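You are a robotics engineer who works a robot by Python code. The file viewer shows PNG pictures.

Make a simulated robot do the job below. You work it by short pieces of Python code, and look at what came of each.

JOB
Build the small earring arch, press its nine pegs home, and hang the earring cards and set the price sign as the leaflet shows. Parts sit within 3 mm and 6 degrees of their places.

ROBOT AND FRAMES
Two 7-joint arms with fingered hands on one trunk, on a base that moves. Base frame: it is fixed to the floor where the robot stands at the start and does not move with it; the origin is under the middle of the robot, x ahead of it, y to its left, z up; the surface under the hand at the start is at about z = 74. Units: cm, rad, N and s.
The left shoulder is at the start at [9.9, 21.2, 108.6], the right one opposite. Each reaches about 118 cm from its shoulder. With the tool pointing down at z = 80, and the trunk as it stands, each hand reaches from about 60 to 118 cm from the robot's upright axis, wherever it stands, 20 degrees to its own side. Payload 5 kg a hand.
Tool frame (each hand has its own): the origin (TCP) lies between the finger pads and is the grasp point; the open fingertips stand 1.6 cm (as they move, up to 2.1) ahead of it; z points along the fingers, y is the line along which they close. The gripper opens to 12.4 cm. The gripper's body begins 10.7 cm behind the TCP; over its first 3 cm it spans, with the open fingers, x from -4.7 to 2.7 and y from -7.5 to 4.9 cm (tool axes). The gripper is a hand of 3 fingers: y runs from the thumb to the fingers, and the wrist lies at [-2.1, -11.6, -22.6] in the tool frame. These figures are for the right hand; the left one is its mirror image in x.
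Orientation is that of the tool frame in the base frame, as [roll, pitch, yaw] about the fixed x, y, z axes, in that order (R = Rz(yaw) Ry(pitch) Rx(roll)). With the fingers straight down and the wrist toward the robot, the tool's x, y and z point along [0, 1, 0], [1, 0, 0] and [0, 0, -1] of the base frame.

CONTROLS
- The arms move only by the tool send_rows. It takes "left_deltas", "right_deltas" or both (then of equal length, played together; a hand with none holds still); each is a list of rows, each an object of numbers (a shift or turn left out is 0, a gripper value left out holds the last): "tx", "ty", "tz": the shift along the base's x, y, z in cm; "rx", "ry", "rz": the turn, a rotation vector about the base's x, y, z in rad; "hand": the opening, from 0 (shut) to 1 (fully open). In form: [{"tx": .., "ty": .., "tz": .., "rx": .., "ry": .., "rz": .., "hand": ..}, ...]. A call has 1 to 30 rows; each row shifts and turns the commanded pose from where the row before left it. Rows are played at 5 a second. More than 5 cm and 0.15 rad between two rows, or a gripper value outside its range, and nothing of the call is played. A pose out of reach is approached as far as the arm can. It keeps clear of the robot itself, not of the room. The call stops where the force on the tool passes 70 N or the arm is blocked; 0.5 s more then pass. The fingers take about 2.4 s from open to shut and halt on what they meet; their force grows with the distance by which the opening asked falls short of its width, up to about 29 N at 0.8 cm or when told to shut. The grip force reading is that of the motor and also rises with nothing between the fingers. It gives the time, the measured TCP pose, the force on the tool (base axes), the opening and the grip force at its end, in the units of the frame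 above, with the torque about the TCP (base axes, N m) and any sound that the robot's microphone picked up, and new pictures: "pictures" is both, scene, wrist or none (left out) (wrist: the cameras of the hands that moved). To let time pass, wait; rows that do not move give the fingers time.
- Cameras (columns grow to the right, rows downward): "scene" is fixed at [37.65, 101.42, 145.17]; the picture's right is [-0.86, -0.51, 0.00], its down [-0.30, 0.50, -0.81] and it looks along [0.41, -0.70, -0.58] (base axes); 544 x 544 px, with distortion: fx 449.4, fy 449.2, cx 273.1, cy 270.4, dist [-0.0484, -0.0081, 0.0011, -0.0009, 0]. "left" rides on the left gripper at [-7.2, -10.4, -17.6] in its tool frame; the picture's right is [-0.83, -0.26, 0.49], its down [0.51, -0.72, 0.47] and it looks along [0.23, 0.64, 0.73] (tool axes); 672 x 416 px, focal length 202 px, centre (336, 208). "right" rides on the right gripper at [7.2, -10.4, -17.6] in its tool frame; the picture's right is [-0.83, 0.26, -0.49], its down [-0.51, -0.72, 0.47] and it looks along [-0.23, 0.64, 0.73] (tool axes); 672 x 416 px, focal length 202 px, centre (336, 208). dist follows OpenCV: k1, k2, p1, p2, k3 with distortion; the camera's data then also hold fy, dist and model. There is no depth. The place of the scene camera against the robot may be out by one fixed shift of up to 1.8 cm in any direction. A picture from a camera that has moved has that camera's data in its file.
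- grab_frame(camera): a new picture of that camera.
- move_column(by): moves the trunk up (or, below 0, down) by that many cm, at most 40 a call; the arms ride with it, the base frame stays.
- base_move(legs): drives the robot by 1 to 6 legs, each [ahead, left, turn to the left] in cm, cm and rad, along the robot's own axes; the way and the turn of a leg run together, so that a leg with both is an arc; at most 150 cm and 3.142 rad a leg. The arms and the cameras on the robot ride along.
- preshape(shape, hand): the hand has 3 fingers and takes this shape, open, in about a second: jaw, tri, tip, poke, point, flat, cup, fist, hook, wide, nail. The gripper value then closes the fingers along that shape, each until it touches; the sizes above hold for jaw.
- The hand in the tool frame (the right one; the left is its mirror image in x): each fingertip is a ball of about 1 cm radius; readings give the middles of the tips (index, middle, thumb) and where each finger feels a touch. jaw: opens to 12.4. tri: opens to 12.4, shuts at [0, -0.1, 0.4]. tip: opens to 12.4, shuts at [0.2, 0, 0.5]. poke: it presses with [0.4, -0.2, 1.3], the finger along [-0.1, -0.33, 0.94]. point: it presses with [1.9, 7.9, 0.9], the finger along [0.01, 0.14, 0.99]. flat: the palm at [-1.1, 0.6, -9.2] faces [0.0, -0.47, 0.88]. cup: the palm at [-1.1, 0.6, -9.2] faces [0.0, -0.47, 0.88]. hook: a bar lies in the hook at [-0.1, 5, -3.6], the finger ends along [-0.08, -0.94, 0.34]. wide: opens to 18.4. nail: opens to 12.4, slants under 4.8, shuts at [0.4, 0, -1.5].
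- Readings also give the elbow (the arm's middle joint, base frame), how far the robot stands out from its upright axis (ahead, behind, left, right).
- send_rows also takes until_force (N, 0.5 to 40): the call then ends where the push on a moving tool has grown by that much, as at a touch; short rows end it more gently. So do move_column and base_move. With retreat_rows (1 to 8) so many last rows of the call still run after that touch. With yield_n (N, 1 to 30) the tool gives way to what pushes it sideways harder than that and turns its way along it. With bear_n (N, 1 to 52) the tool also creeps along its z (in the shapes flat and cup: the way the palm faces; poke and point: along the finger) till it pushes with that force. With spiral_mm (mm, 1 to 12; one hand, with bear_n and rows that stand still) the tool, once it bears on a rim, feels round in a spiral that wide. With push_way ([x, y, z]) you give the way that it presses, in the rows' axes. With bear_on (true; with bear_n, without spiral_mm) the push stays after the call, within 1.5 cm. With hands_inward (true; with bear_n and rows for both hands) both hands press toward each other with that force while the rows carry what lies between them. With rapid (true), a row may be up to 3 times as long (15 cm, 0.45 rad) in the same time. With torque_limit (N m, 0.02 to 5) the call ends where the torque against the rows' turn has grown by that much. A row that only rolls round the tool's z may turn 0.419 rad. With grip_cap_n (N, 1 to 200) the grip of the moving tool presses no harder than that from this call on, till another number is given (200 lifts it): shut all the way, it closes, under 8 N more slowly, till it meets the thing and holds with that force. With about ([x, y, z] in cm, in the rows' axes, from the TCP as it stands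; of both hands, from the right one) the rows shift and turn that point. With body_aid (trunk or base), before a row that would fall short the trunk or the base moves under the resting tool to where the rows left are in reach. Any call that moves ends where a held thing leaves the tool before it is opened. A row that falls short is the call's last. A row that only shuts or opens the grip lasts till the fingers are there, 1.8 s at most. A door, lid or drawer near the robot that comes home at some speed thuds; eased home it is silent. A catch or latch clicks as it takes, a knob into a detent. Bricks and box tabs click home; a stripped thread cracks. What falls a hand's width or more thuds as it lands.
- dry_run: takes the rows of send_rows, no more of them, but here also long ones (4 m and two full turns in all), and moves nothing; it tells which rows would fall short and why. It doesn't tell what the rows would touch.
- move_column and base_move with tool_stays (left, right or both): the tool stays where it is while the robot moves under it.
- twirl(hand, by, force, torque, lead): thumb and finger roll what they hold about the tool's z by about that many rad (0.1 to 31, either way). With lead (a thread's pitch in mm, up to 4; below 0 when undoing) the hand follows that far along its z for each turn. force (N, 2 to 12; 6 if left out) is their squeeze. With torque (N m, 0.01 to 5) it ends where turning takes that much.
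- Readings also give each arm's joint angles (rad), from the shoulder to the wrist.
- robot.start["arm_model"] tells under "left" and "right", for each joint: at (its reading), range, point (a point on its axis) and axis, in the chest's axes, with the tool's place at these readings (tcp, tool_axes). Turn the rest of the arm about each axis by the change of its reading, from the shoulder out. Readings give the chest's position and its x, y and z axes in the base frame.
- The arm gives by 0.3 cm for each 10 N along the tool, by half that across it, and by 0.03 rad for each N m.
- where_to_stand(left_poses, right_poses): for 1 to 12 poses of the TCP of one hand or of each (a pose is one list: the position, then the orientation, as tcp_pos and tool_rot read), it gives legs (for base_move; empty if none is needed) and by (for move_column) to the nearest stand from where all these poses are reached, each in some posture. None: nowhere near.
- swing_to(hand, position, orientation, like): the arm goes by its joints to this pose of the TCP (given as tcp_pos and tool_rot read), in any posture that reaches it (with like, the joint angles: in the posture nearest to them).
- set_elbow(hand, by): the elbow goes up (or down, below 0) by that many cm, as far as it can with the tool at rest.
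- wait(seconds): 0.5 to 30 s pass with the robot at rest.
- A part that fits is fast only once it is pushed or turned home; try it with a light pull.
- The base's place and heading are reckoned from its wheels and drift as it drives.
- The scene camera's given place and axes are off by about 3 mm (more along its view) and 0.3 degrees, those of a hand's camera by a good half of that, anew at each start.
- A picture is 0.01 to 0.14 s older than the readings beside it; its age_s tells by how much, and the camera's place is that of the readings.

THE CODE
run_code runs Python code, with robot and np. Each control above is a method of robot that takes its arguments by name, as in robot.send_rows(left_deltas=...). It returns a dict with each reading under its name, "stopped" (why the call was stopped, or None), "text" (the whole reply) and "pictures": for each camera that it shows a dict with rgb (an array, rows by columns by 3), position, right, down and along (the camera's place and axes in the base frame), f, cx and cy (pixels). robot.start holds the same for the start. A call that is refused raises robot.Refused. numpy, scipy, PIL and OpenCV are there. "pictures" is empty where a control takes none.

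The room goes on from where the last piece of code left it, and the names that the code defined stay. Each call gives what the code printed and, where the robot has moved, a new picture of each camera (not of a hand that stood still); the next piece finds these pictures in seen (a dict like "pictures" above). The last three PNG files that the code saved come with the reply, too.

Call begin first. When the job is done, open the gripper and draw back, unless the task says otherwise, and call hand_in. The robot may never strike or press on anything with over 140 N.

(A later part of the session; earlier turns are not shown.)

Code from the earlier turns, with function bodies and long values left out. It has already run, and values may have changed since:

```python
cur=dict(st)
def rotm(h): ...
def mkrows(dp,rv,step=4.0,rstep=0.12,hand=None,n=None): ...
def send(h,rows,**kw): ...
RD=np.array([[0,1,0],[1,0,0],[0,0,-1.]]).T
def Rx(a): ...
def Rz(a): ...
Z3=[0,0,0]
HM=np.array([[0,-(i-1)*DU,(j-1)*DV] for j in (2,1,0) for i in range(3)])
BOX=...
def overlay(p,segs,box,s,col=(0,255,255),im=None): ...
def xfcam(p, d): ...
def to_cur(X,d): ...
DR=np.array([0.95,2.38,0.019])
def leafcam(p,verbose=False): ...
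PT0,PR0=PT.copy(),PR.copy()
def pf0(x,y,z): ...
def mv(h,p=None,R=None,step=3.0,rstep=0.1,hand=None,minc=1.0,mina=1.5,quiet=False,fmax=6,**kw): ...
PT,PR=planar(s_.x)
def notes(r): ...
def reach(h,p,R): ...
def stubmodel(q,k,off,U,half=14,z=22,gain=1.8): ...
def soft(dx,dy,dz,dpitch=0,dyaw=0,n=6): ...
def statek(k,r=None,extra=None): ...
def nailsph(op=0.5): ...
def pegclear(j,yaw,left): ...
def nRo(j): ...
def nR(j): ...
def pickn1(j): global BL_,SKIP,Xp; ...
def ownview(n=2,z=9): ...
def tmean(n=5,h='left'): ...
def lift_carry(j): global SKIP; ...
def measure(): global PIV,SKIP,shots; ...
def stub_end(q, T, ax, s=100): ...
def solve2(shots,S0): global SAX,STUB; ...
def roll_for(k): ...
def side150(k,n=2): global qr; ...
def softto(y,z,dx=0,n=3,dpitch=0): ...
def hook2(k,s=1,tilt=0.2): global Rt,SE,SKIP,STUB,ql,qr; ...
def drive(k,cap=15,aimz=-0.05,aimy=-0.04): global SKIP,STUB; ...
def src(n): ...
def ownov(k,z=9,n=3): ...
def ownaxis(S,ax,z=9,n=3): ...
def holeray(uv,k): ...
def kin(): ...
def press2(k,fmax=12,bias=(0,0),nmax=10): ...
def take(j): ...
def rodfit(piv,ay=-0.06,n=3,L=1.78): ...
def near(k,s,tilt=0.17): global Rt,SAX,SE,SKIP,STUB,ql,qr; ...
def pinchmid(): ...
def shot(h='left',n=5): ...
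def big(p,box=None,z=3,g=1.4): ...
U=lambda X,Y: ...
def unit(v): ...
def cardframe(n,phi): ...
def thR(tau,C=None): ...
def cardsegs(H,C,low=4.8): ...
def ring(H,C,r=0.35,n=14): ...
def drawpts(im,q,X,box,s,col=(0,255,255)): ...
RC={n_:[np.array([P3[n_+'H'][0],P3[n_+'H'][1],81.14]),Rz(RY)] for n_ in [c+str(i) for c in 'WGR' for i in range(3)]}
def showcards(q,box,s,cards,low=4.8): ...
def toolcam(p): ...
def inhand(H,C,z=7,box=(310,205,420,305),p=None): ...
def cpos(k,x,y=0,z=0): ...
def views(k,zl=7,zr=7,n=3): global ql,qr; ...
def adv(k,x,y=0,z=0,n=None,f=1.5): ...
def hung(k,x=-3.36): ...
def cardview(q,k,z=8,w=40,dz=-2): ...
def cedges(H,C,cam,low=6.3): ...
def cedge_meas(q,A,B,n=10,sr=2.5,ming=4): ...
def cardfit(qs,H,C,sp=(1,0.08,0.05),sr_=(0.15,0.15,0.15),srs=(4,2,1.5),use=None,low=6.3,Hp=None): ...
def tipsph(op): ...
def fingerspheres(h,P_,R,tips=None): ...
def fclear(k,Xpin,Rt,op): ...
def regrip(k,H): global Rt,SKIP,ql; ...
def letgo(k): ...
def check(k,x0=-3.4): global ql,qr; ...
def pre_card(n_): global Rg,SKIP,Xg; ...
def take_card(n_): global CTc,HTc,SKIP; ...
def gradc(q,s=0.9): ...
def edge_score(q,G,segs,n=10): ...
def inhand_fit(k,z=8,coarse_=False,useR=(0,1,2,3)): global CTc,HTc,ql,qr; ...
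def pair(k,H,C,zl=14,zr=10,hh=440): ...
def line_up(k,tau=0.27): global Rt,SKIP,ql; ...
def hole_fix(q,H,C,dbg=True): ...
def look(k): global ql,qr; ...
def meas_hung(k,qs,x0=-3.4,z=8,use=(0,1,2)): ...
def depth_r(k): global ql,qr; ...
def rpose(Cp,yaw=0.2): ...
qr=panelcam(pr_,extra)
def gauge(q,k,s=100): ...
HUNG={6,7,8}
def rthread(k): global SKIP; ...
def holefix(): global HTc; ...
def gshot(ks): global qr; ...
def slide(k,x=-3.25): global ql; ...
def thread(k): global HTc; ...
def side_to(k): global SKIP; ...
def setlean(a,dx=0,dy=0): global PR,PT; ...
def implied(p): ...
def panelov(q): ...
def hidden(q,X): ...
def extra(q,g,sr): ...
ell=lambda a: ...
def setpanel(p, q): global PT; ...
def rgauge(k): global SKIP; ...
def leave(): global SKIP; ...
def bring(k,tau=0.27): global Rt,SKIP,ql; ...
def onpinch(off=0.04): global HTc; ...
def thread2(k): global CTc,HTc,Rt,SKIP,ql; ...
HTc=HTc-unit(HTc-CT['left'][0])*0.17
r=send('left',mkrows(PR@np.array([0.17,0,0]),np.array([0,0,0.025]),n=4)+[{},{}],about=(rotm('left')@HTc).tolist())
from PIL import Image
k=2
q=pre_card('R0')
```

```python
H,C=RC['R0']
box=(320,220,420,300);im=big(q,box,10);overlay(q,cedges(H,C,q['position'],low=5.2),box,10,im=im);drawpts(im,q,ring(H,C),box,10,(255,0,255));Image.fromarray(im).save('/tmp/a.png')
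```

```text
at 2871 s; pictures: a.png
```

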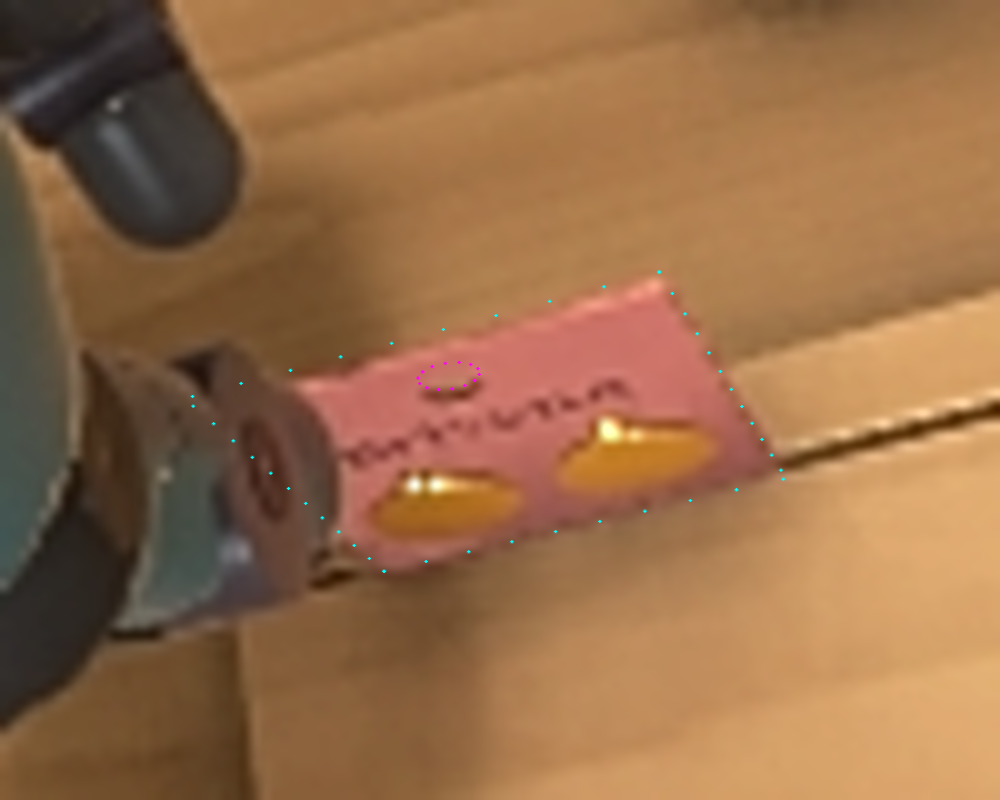

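```python
take_card('R0');a=bring(k);Image.fromarray(a).save('/tmp/a.png');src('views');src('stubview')
```

```text
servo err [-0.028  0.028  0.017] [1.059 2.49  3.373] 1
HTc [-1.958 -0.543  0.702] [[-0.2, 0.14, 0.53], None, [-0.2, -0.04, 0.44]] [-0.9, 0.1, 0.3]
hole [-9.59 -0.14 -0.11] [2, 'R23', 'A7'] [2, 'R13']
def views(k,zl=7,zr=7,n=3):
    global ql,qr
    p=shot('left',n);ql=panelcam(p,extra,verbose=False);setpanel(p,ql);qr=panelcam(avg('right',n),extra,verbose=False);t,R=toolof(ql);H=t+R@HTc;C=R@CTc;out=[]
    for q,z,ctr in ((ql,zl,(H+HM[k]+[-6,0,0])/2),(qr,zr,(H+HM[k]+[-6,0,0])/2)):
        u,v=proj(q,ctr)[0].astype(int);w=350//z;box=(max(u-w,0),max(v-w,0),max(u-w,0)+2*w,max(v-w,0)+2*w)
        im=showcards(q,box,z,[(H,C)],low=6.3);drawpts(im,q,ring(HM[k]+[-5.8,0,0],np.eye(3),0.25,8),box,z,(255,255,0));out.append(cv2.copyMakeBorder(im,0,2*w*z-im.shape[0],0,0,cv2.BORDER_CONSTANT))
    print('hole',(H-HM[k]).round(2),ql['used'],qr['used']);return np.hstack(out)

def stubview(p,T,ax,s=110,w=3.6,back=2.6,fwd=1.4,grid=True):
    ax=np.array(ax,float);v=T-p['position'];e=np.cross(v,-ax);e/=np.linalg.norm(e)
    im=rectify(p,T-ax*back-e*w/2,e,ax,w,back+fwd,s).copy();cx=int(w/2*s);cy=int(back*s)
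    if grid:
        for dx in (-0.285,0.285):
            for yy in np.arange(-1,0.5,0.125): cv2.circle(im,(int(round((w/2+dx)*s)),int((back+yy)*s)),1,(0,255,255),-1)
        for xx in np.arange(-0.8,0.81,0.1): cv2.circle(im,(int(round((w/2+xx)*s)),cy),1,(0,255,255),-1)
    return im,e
at 2890 s; pictures: scene, left, a.png
```

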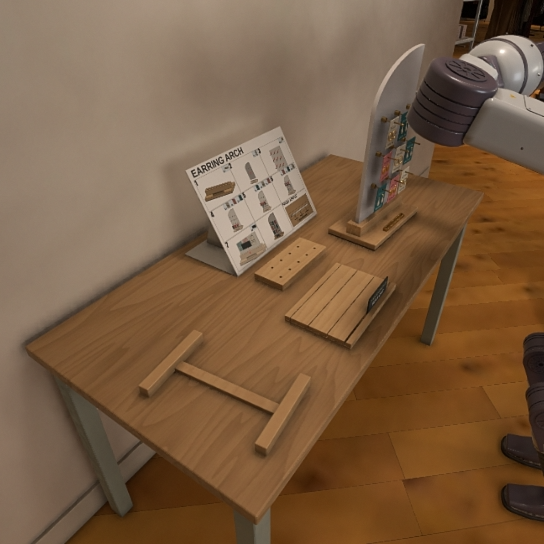

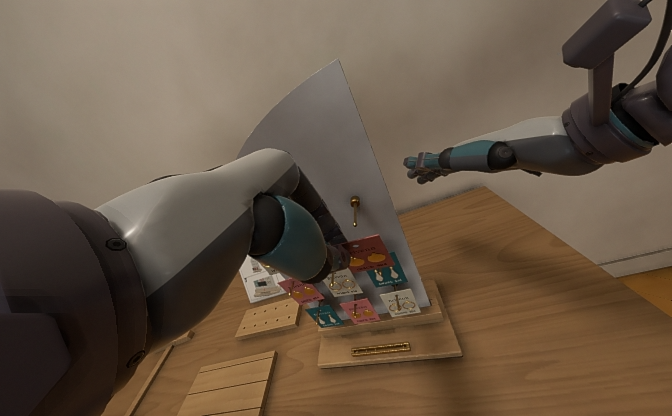

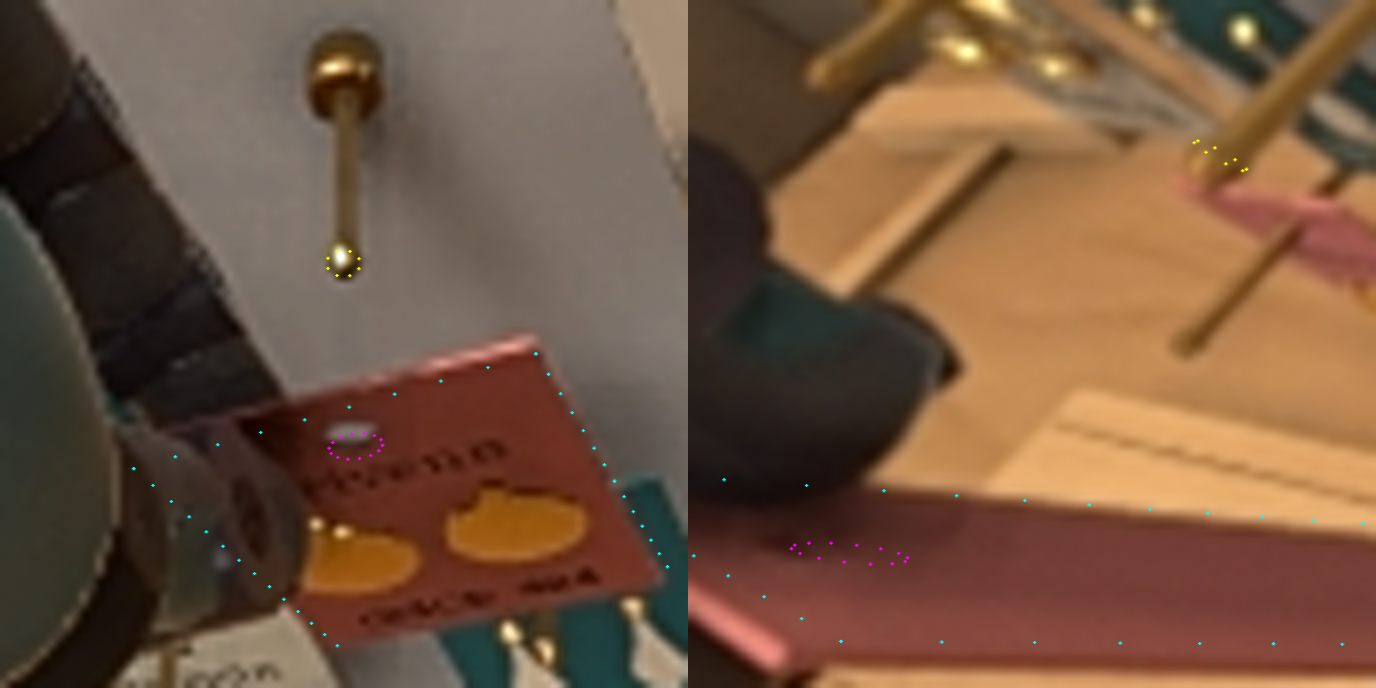

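```python
a=inhand_fit(k,coarse_=True);Image.fromarray(a).save('/tmp/a.png')
```

```text
coarse [ 0.    0.06 -0.02]
in hand: hole [-9.68 -0.26  0.1 ] HTc [-2.03 -0.52  0.5 ] n [-0.2   0.97  0.1 ] moved [-0.16 -0.05  0.17  0.01 -0.02  0.01] (58, 47) pin off 0.13 panel [-0.45  0.1   0.21]
at 2891 s; pictures: scene, a.png
```

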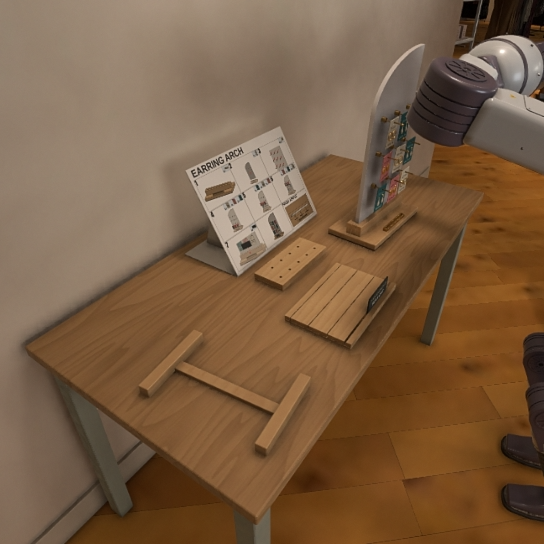

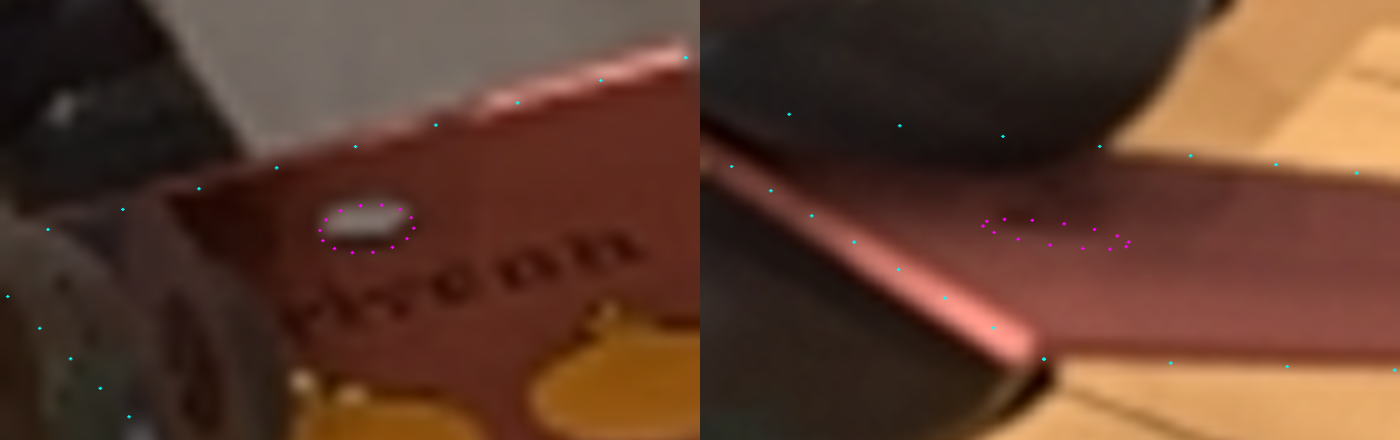

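```python
a=thread(k);Image.fromarray(a).save('/tmp/a.png')
```

```text
hole off [-0.04  0.14] contrast 52.0
HTc [-2.09 -0.52  0.36] [-9.72 -0.3   0.23]
servo err [-0.041 -0.035  0.024] [-3.2  4.4 -4.8] 1 sd [0.191 0.037 0.042]
in hand: hole [-6.55  0.06 -0.21] HTc [-2.05 -0.47  0.58] n [-0.21  0.97  0.1 ] moved [ 0.11  0.03 -0.19  0.02 -0.   -0.01] (60, 43) pin off 0.04 panel [-0.44  0.1   0.07]
hole off [0.01 0.11] contrast 50.0
HTc [-2.06 -0.46  0.47] [-6.58  0.06 -0.11]
hole [-6.37 -0.03  0.03] panel [-0.43  0.14  0.19] F [0.0, 0.0, 0.2]
hole [-5.54  0.   -0.09] panel [-0.4   0.08  0.04] F [0.4, 1.2, 0.0]
at 2898 s; pictures: scene, left, a.png
```

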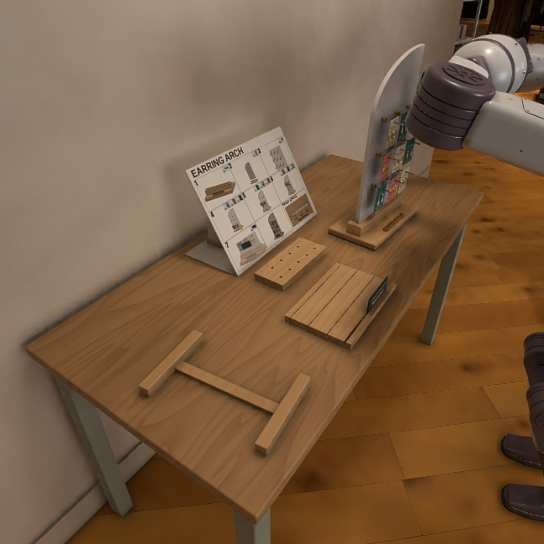

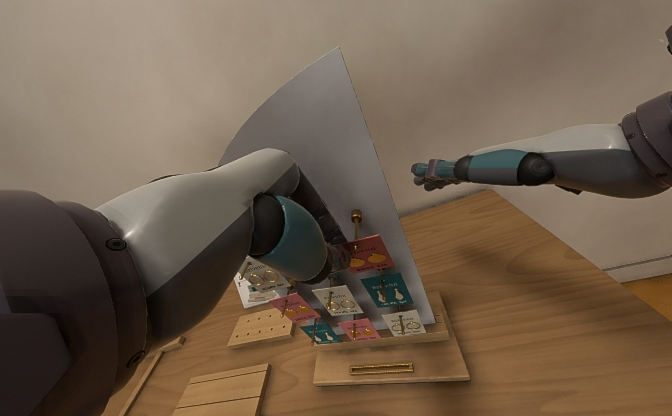

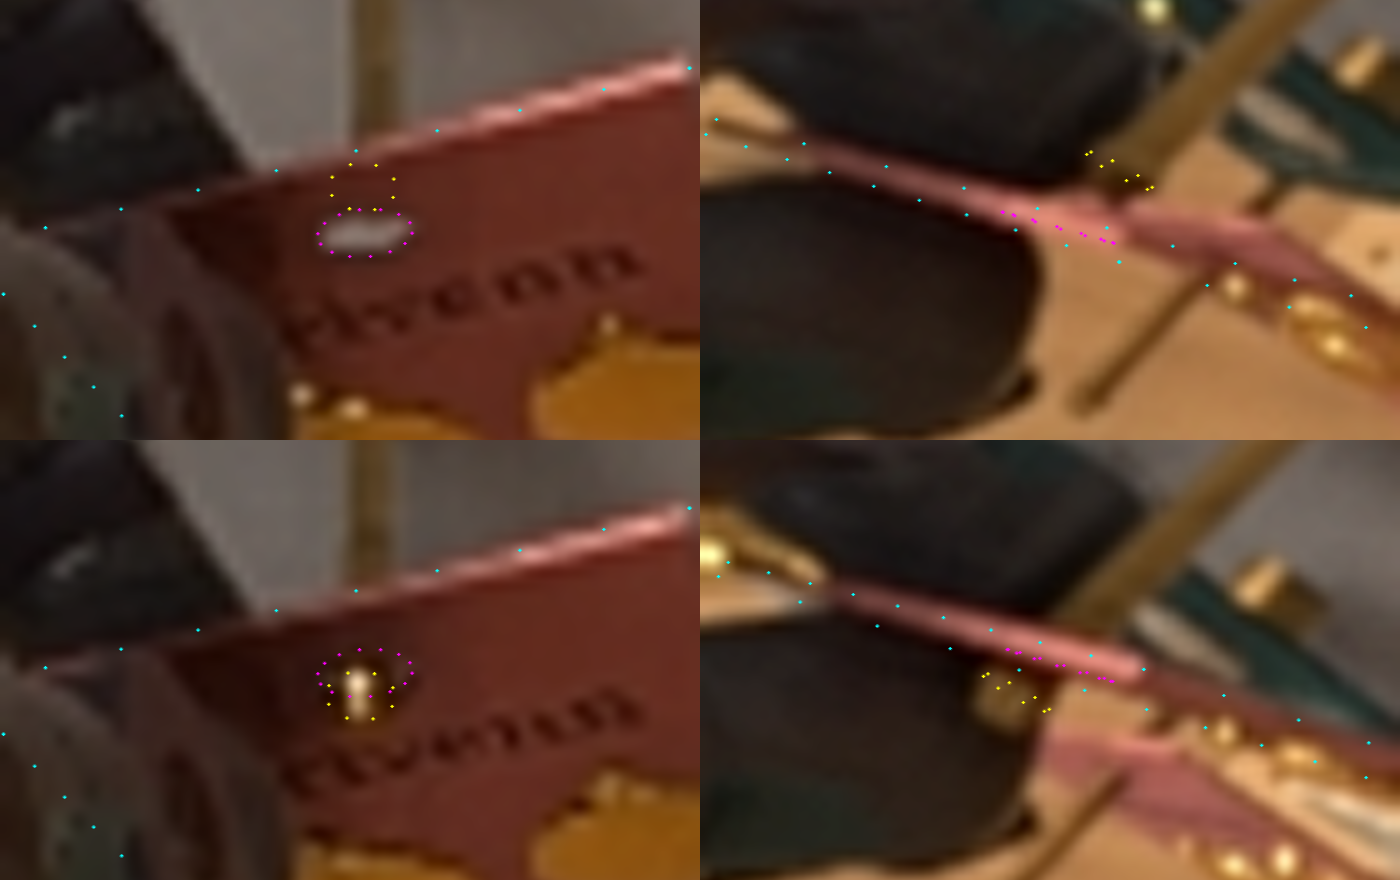

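```python
a=slide(k,-3.3);Image.fromarray(a).save('/tmp/a.png')
```

```text
left says [-3.27  0.07  0.03] ['R22', 'A6']
at 2904 s; pictures: scene, right, left, a.png
```

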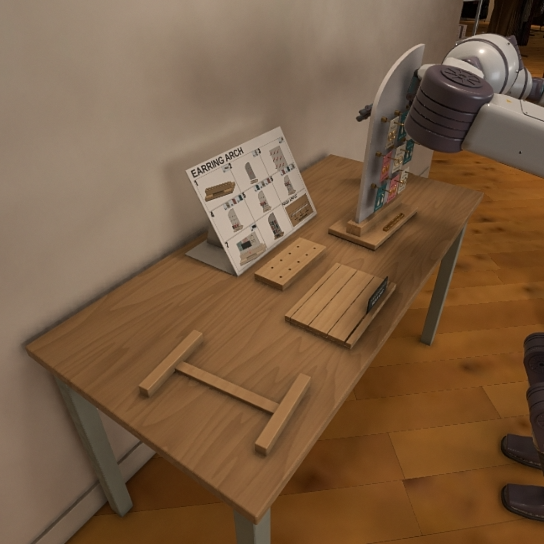

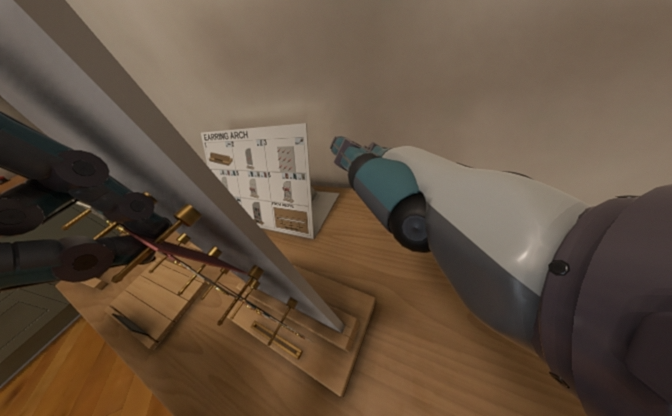

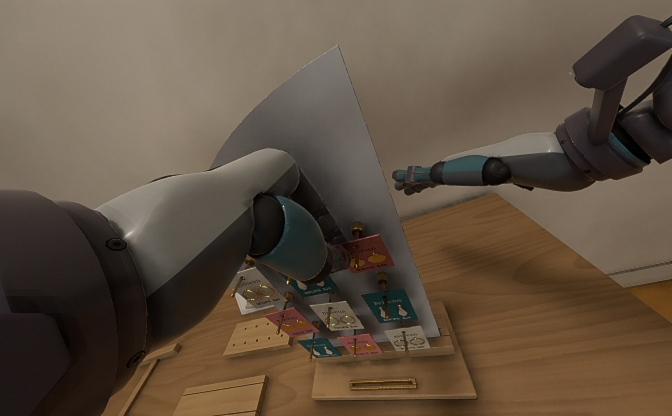

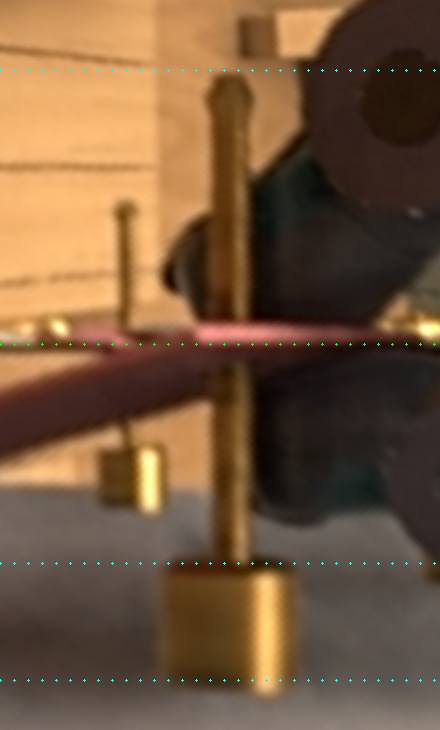

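```python
r=send('left',mkrows(PR@np.array([-0.09,0,0]),Z3,n=3)+[{},{}]);notes(r)
Image.fromarray(gshot([k])).save('/tmp/a.png')
```

```text
at 2906 s; pictures: scene, a.png
```

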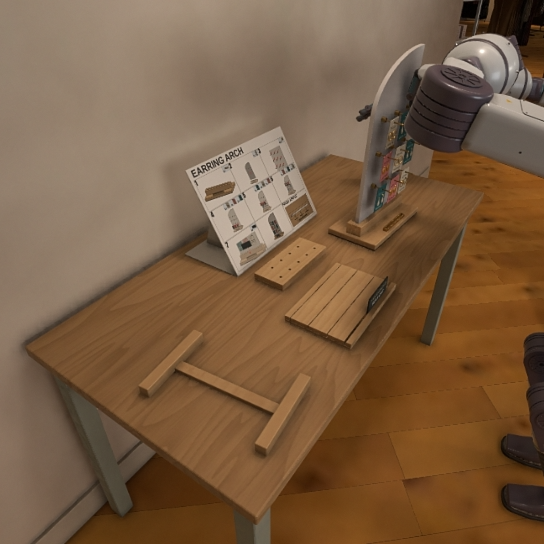

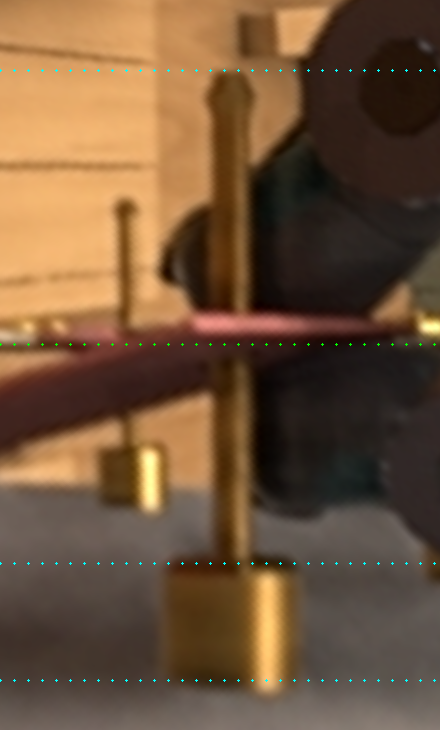

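```python
letgo(k);HUNG.add(k)
Image.fromarray(gshot([2,1,0])).save('/tmp/a.png')
```

```text
at 2915 s; pictures: scene, left, a.png
```

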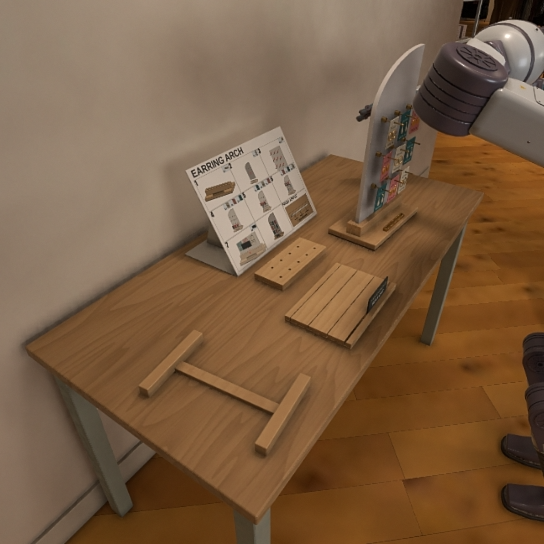

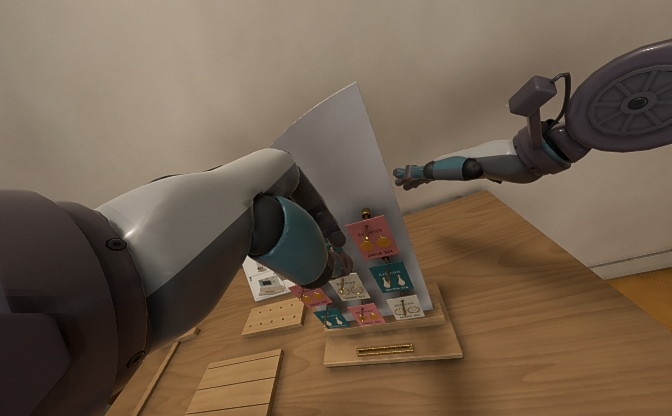

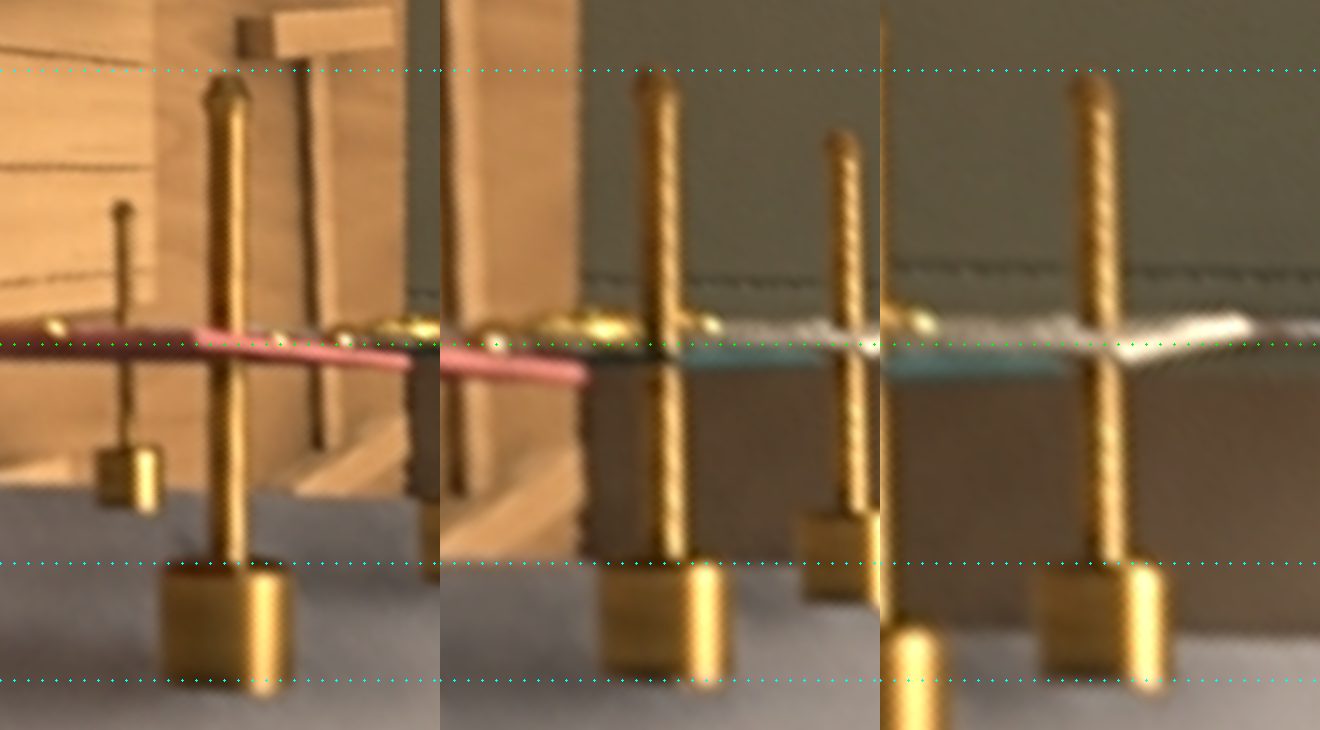

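```python
def gcorner(q,k,u,v,dy,s=100):
    T=HM[k].astype(float);ax=np.array([1.,0,0]);e=unit(np.cross(T-q['position'],-ax));X=T-ax*6.8-e*2.2+e*u/s+ax*v/s;d=X-q['position'];t=(T[1]+dy-q['position'][1])/d[1];return q['position']+t*d-T
A=gcorner(qr,2,195,337,-2.73);B=gcorner(qr,2,408,362,2.73);print(A,B,np.degrees((B[0]-A[0])/5.47),(A[0]+B[0])/2, qr['position'])
A=gcorner(qr,0,1118-880,355,-2.73);B=gcorner(qr,0,1248-880,325,2.73);print(A,B,np.degrees((B[0]-A[0])/5.47),(A[0]+B[0])/2)
Image.fromarray(big(qr,(100,150,330,380),5)).save('/tmp/a.png')
```

```text
[-3.438 -2.73   1.075] [-3.147  2.73   1.003] 3.052540266960467 -3.2927152861006865 [ -3.484 -24.619  17.542]
[-3.27 -2.73  0.85] [-3.555  2.73   0.956] -2.983257260730171 -3.412390783484493
at 2915 s; pictures: a.png
```

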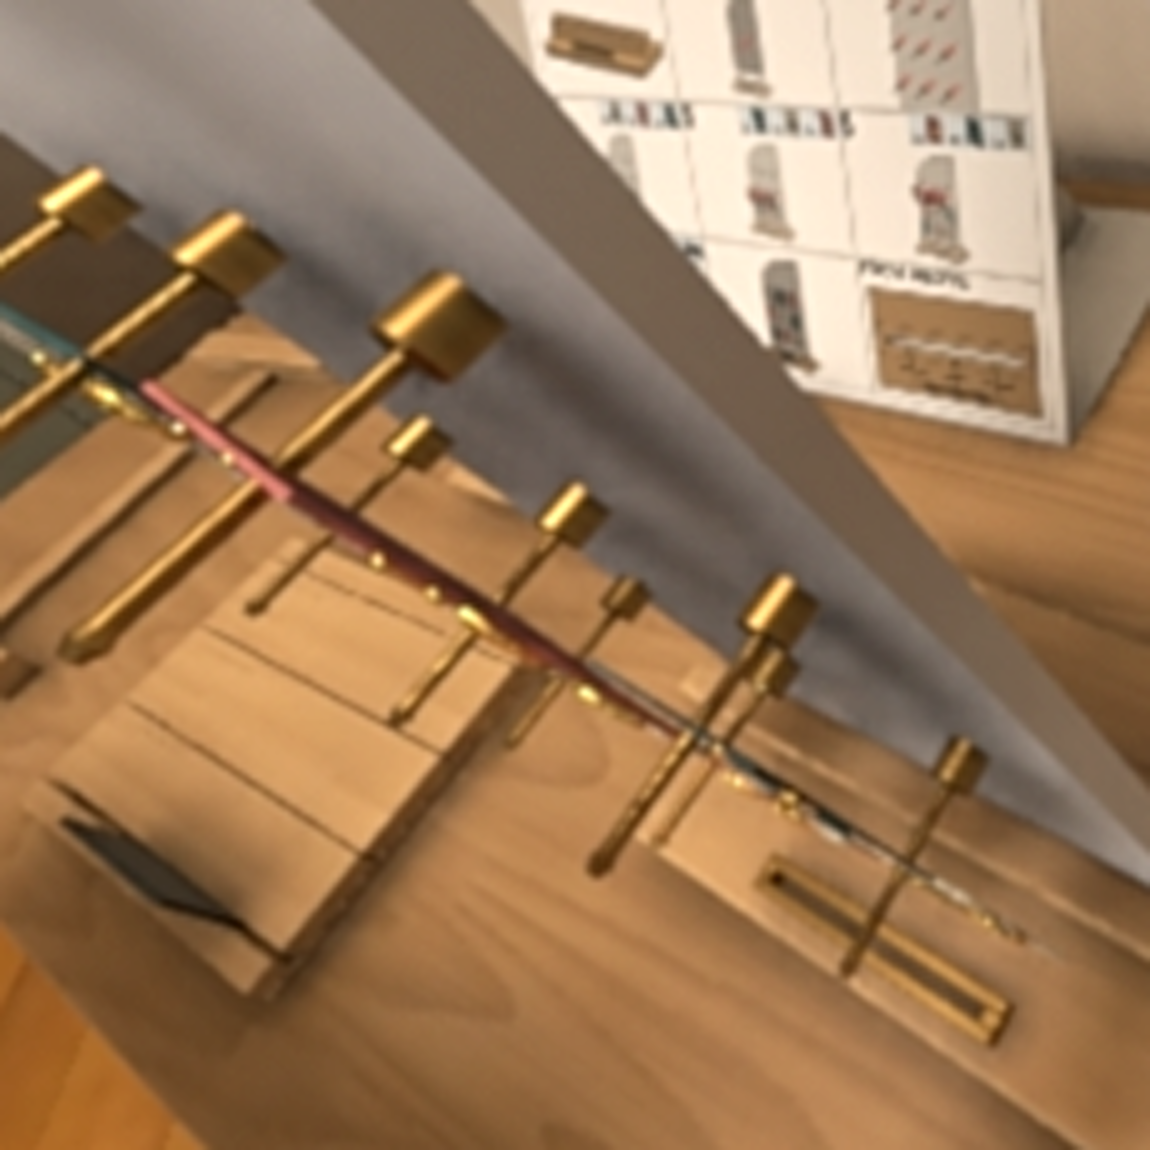

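```python
leave()
def wR(t,roll=0): return Rx(roll)@np.array([[np.cos(t),0,np.sin(t)],[0,-1,0],[np.sin(t),0,-np.cos(t)]]).T
print(wR(0.7))
Xs=to_cur([59.0,15.9,78.4],DR);SKIP={'cards','brass','stand'}
print(Xs,list(BOX))
for t in (0.2,0.5,0.7,0.9):
    print('t',t)
    print(' rack',reach('left',Xs,Rz(-0.07-DR[2])@wR(t)))
    print(' arch',reach('left',pf0(-5.75,0,-20),PR0@wR(t)))
SKIP=set()
```

```text
[[ 0.765  0.     0.644]
 [ 0.    -1.     0.   ]
 [ 0.644  0.    -0.765]]
[58.5   13.838 78.4  ] ['table', 'cards', 'pegs', 'leaflet', 'wall', 'panel', 'stand', 'block', 'brass', 'peg0', 'peg1', 'peg2', 'peg3', 'peg4', 'peg5', 'peg6', 'peg7', 'peg8']
t 0.2
 rack ('e 0.0000', array([0.89, 1.43, 0.86, 0.5 , 0.92, 1.12, 1.81]), ('table', 2.7, 16), array([ 23.,  53., 109.]), 'aa 55.5', 'every row is in reach')
 arch ('e 0.0000', array([0.7 , 0.74, 0.67, 0.73, 1.07, 1.39, 2.38]), ('peg7', -1.9, 15), array([ 50.,  27., 115.]), 'aa 20.9', 'every row is in reach')
t 0.5
 rack ('e 0.0000', array([0.76, 1.33, 0.64, 0.35, 1.07, 1.45, 1.73]), ('table', 2.7, 16), array([ 19.,  54., 112.]), 'aa 56.9', 'every row is in reach')
 arch ('e 0.0000', array([0.56, 0.72, 0.47, 0.56, 1.8 , 1.65, 2.99]), ('peg7', 0.9, 15), array([ 49.,  26., 121.]), 'aa 22.5', 'every row is in reach')
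t 0.7
 rack ('e 0.0000', array([0.53, 1.32, 0.31, 0.29, 1.21, 1.73, 1.71]), ('table', 2.7, 16), array([ 17.,  55., 114.]), 'aa 57.9', 'every row is in reach')
 arch ('e 0.0000', array([0.66, 0.78, 0.54, 0.47, 2.3 , 1.52, 2.76]), ('block', 2.6, 31), array([ 49.,  29., 116.]), 'aa 23.9', 'every row is in reach')
t 0.9
 rack ('e 0.0000', array([0.47, 1.3 , 0.15, 0.24, 2.08, 1.94, 2.4 ]), ('table', 2.7, 16), array([ 16.,  55., 115.]), 'aa 59.0', 'every row is in reach')
 arch ('e 0.0000', array([0.74, 0.81, 0.54, 0.41, 2.69, 1.4 , 2.61]), ('block', 2.5, 31), array([ 49.,  30., 113.]), 'aa 25.4', 'every row is in reach')
at 2919 s; pictures: scene, left
```

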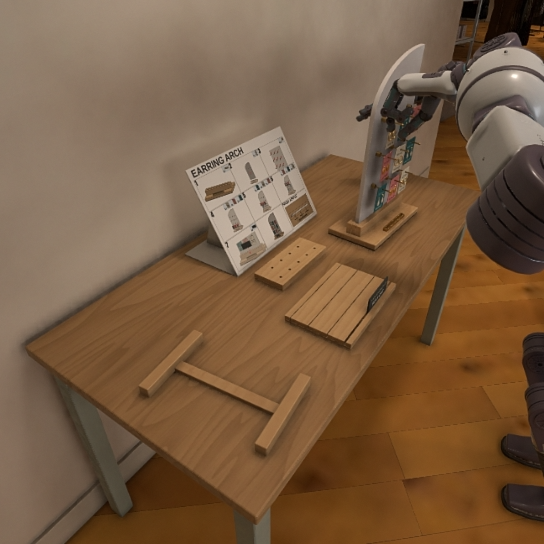

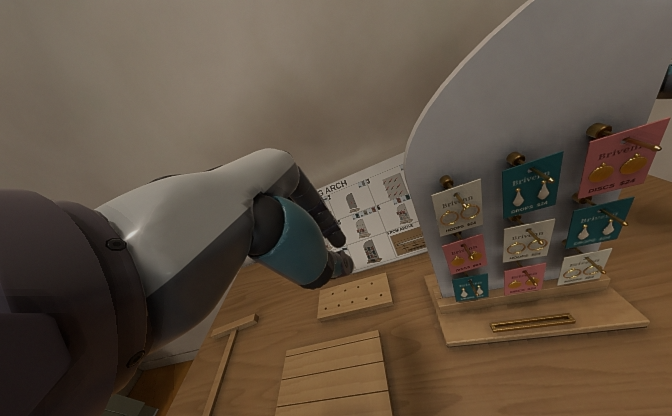

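```python
SKIP=set()
Rd=Rz(-0.07-DR[2])@RD
print(RD)
mv('left',to_cur([66,21,92],DR),Rd@np.eye(3))
SV=[leafcam(shot('left',3),verbose=True)]
mv('left',to_cur([61,14,87],DR),Rd)
SV.append(leafcam(shot('left',3),verbose=True))
Image.fromarray(np.vstack([big(q,None,2) for q in SV])).save('/tmp/a.png')
```

```text
[[ 0.  1.  0.]
 [ 1.  0.  0.]
 [ 0.  0. -1.]]
left at [65.83 18.9  92.08] clr ('cards', 7.8, 16) aa 55.6 el [22.87, 53.22, 113.09] mj 0.38
leaf n 77 med 0.02 [ 0.063  0.285 -0.068] [-0.747  1.941  1.95 ]
left at [60.48 11.69 87.09] clr ('cards', 3.0, 16) aa 51.0 el [24.97, 52.26, 111.28] mj 0.21
leaf n 71 med 0.03 [0.001 0.108 0.044] [-0.621  0.335  1.37 ]
at 2925 s; pictures: scene, left, a.png
```

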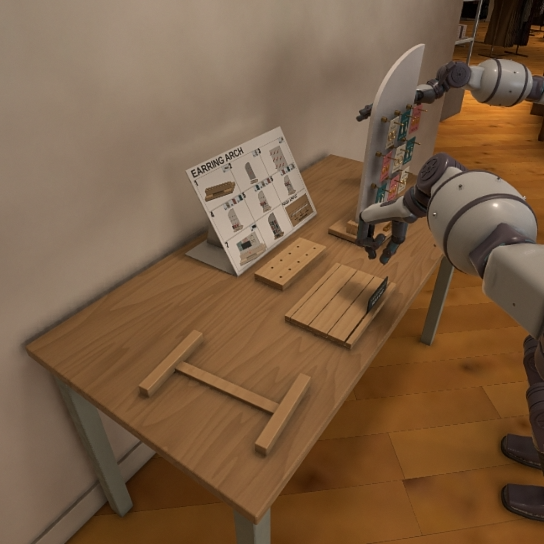

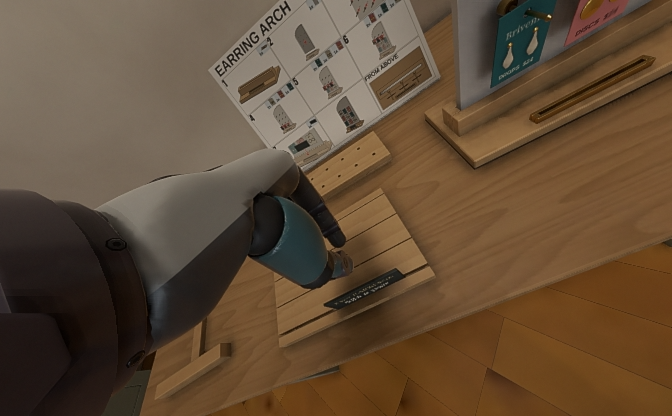

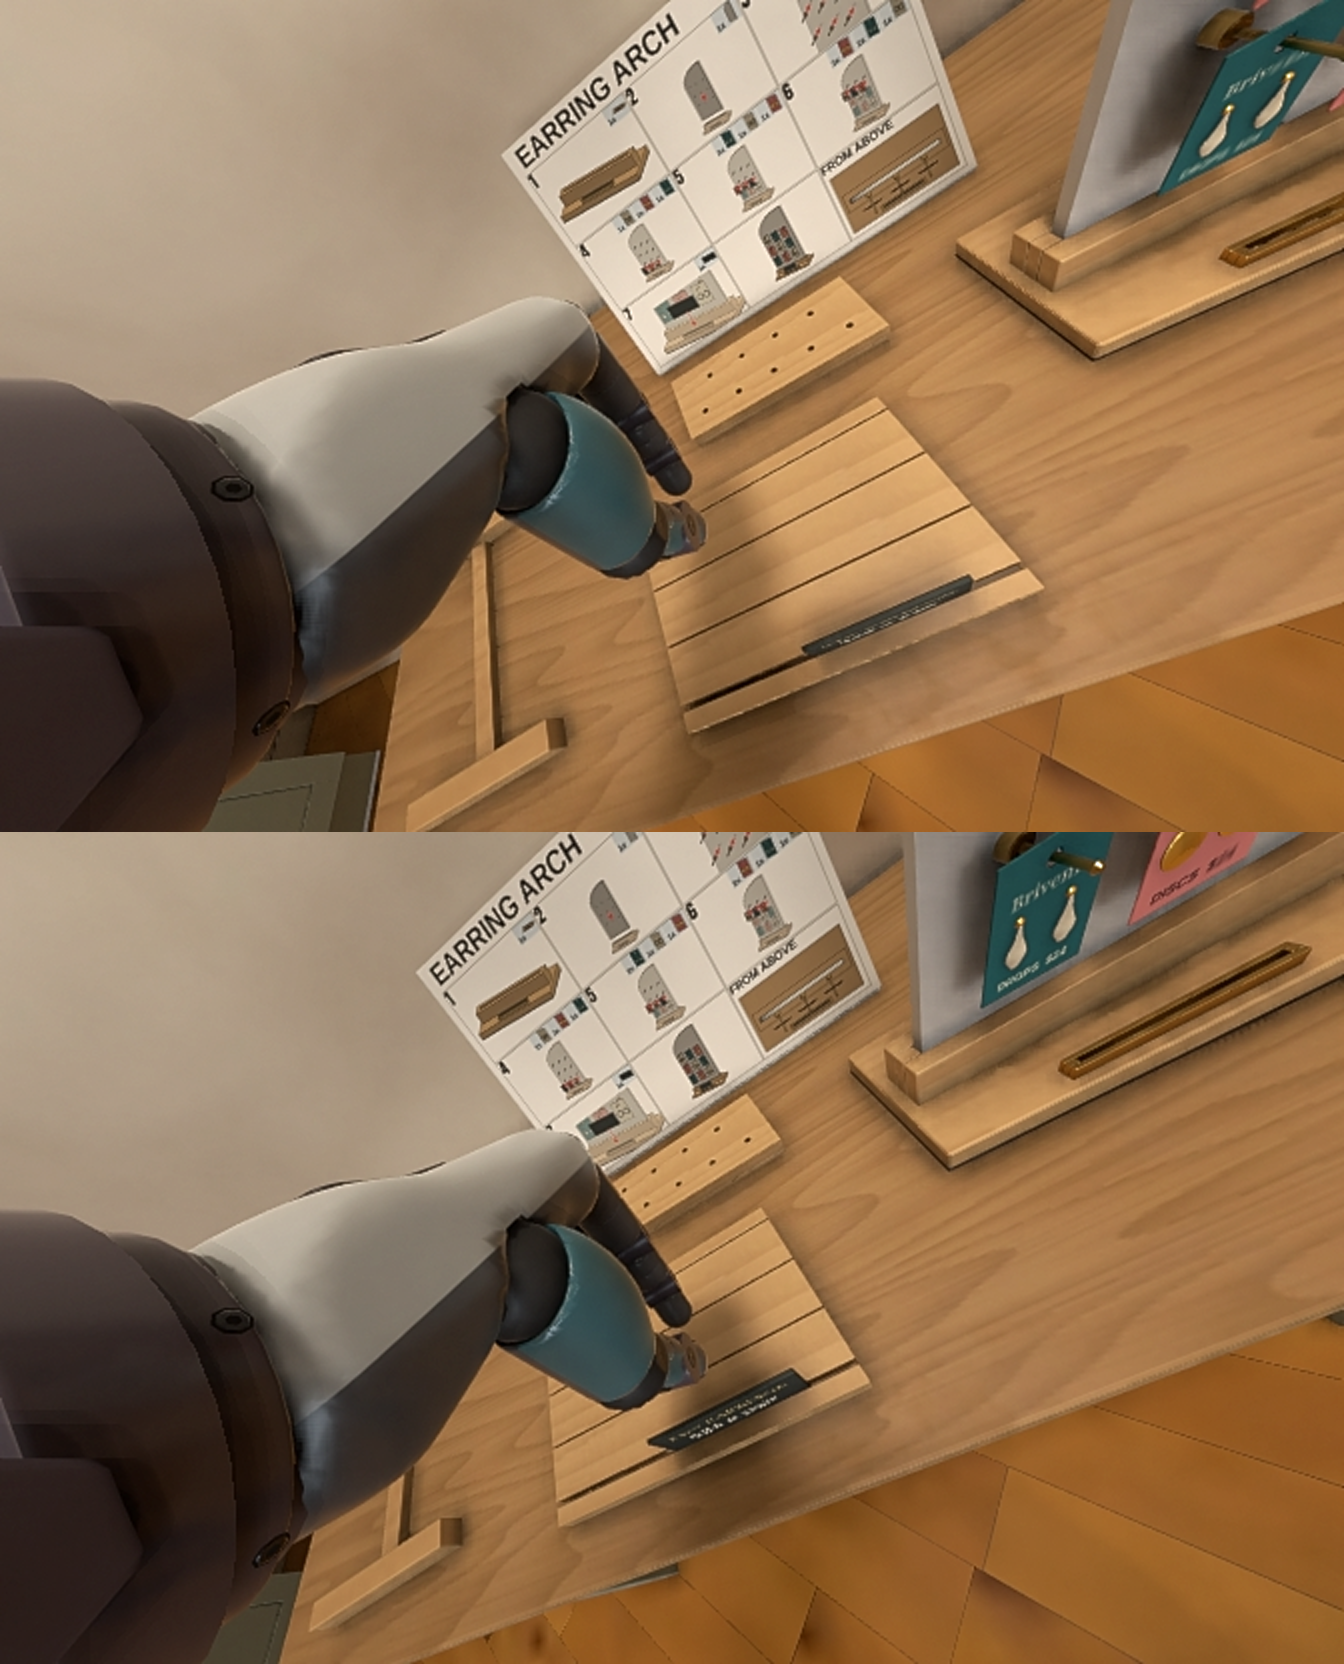

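```python
mv('left',to_cur([69.3,19,86],DR),Rd)
SV.append(leafcam(shot('left',4),verbose=True))
mv('left',to_cur([60,17,90],DR),Rz(-0.07-DR[2])@Rz(-0.8)@RD)
TS=0.75
mv('left',to_cur([56,15.9,87],DR),Rz(-0.07-DR[2])@wR(TS))
r=send('left',[dict(hand=1.0),{},{},{}]);notes(r);print(cur['left_fingertips'],cur['left_opening'])
p=shot('left',4)
try: SV.append(leafcam(p,verbose=True))
except Exception as e: print(e);SV.append(xfcam(p,DR))
print([q['position'].round(1) for q in SV])
Image.fromarray(np.vstack([big(q,None,2) for q in SV[2:]])).save('/tmp/a.png')
```

```text
left at [68.92 16.78 86.07] clr ('cards', 1.8, 16) aa 52.6 el [26.53, 51.55, 110.76] mj 0.45
leaf n 64 med 0.03 [0.12  0.152 0.03 ] [0.009 0.011 0.549]
left at [59.55 15.05 89.92] clr ('cards', 5.7, 16) aa 53.7 el [19.63, 54.01, 112.25] mj 0.38
left at [55.35 13.83 87.02] clr ('cards', 2.8, 16) aa 57.0 el [9.91, 55.8, 110.2] mj 0.16
[[-0.13, 6.87, 0.37], [1.21, -0.39, -5.64], [0.03, -7.24, 0.17]] 12.12
leaf n 52 med 0.04 [-0.045  0.192  0.096] [-0.329  0.458  0.205]
[array([ 55.2,  14.7, 109.9]), array([ 50.1,   7.6, 104.9]), array([ 58.3,  12.7, 103.7]), array([39.3, 27.6, 95. ])]
at 2936 s; pictures: scene, left, a.png
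```

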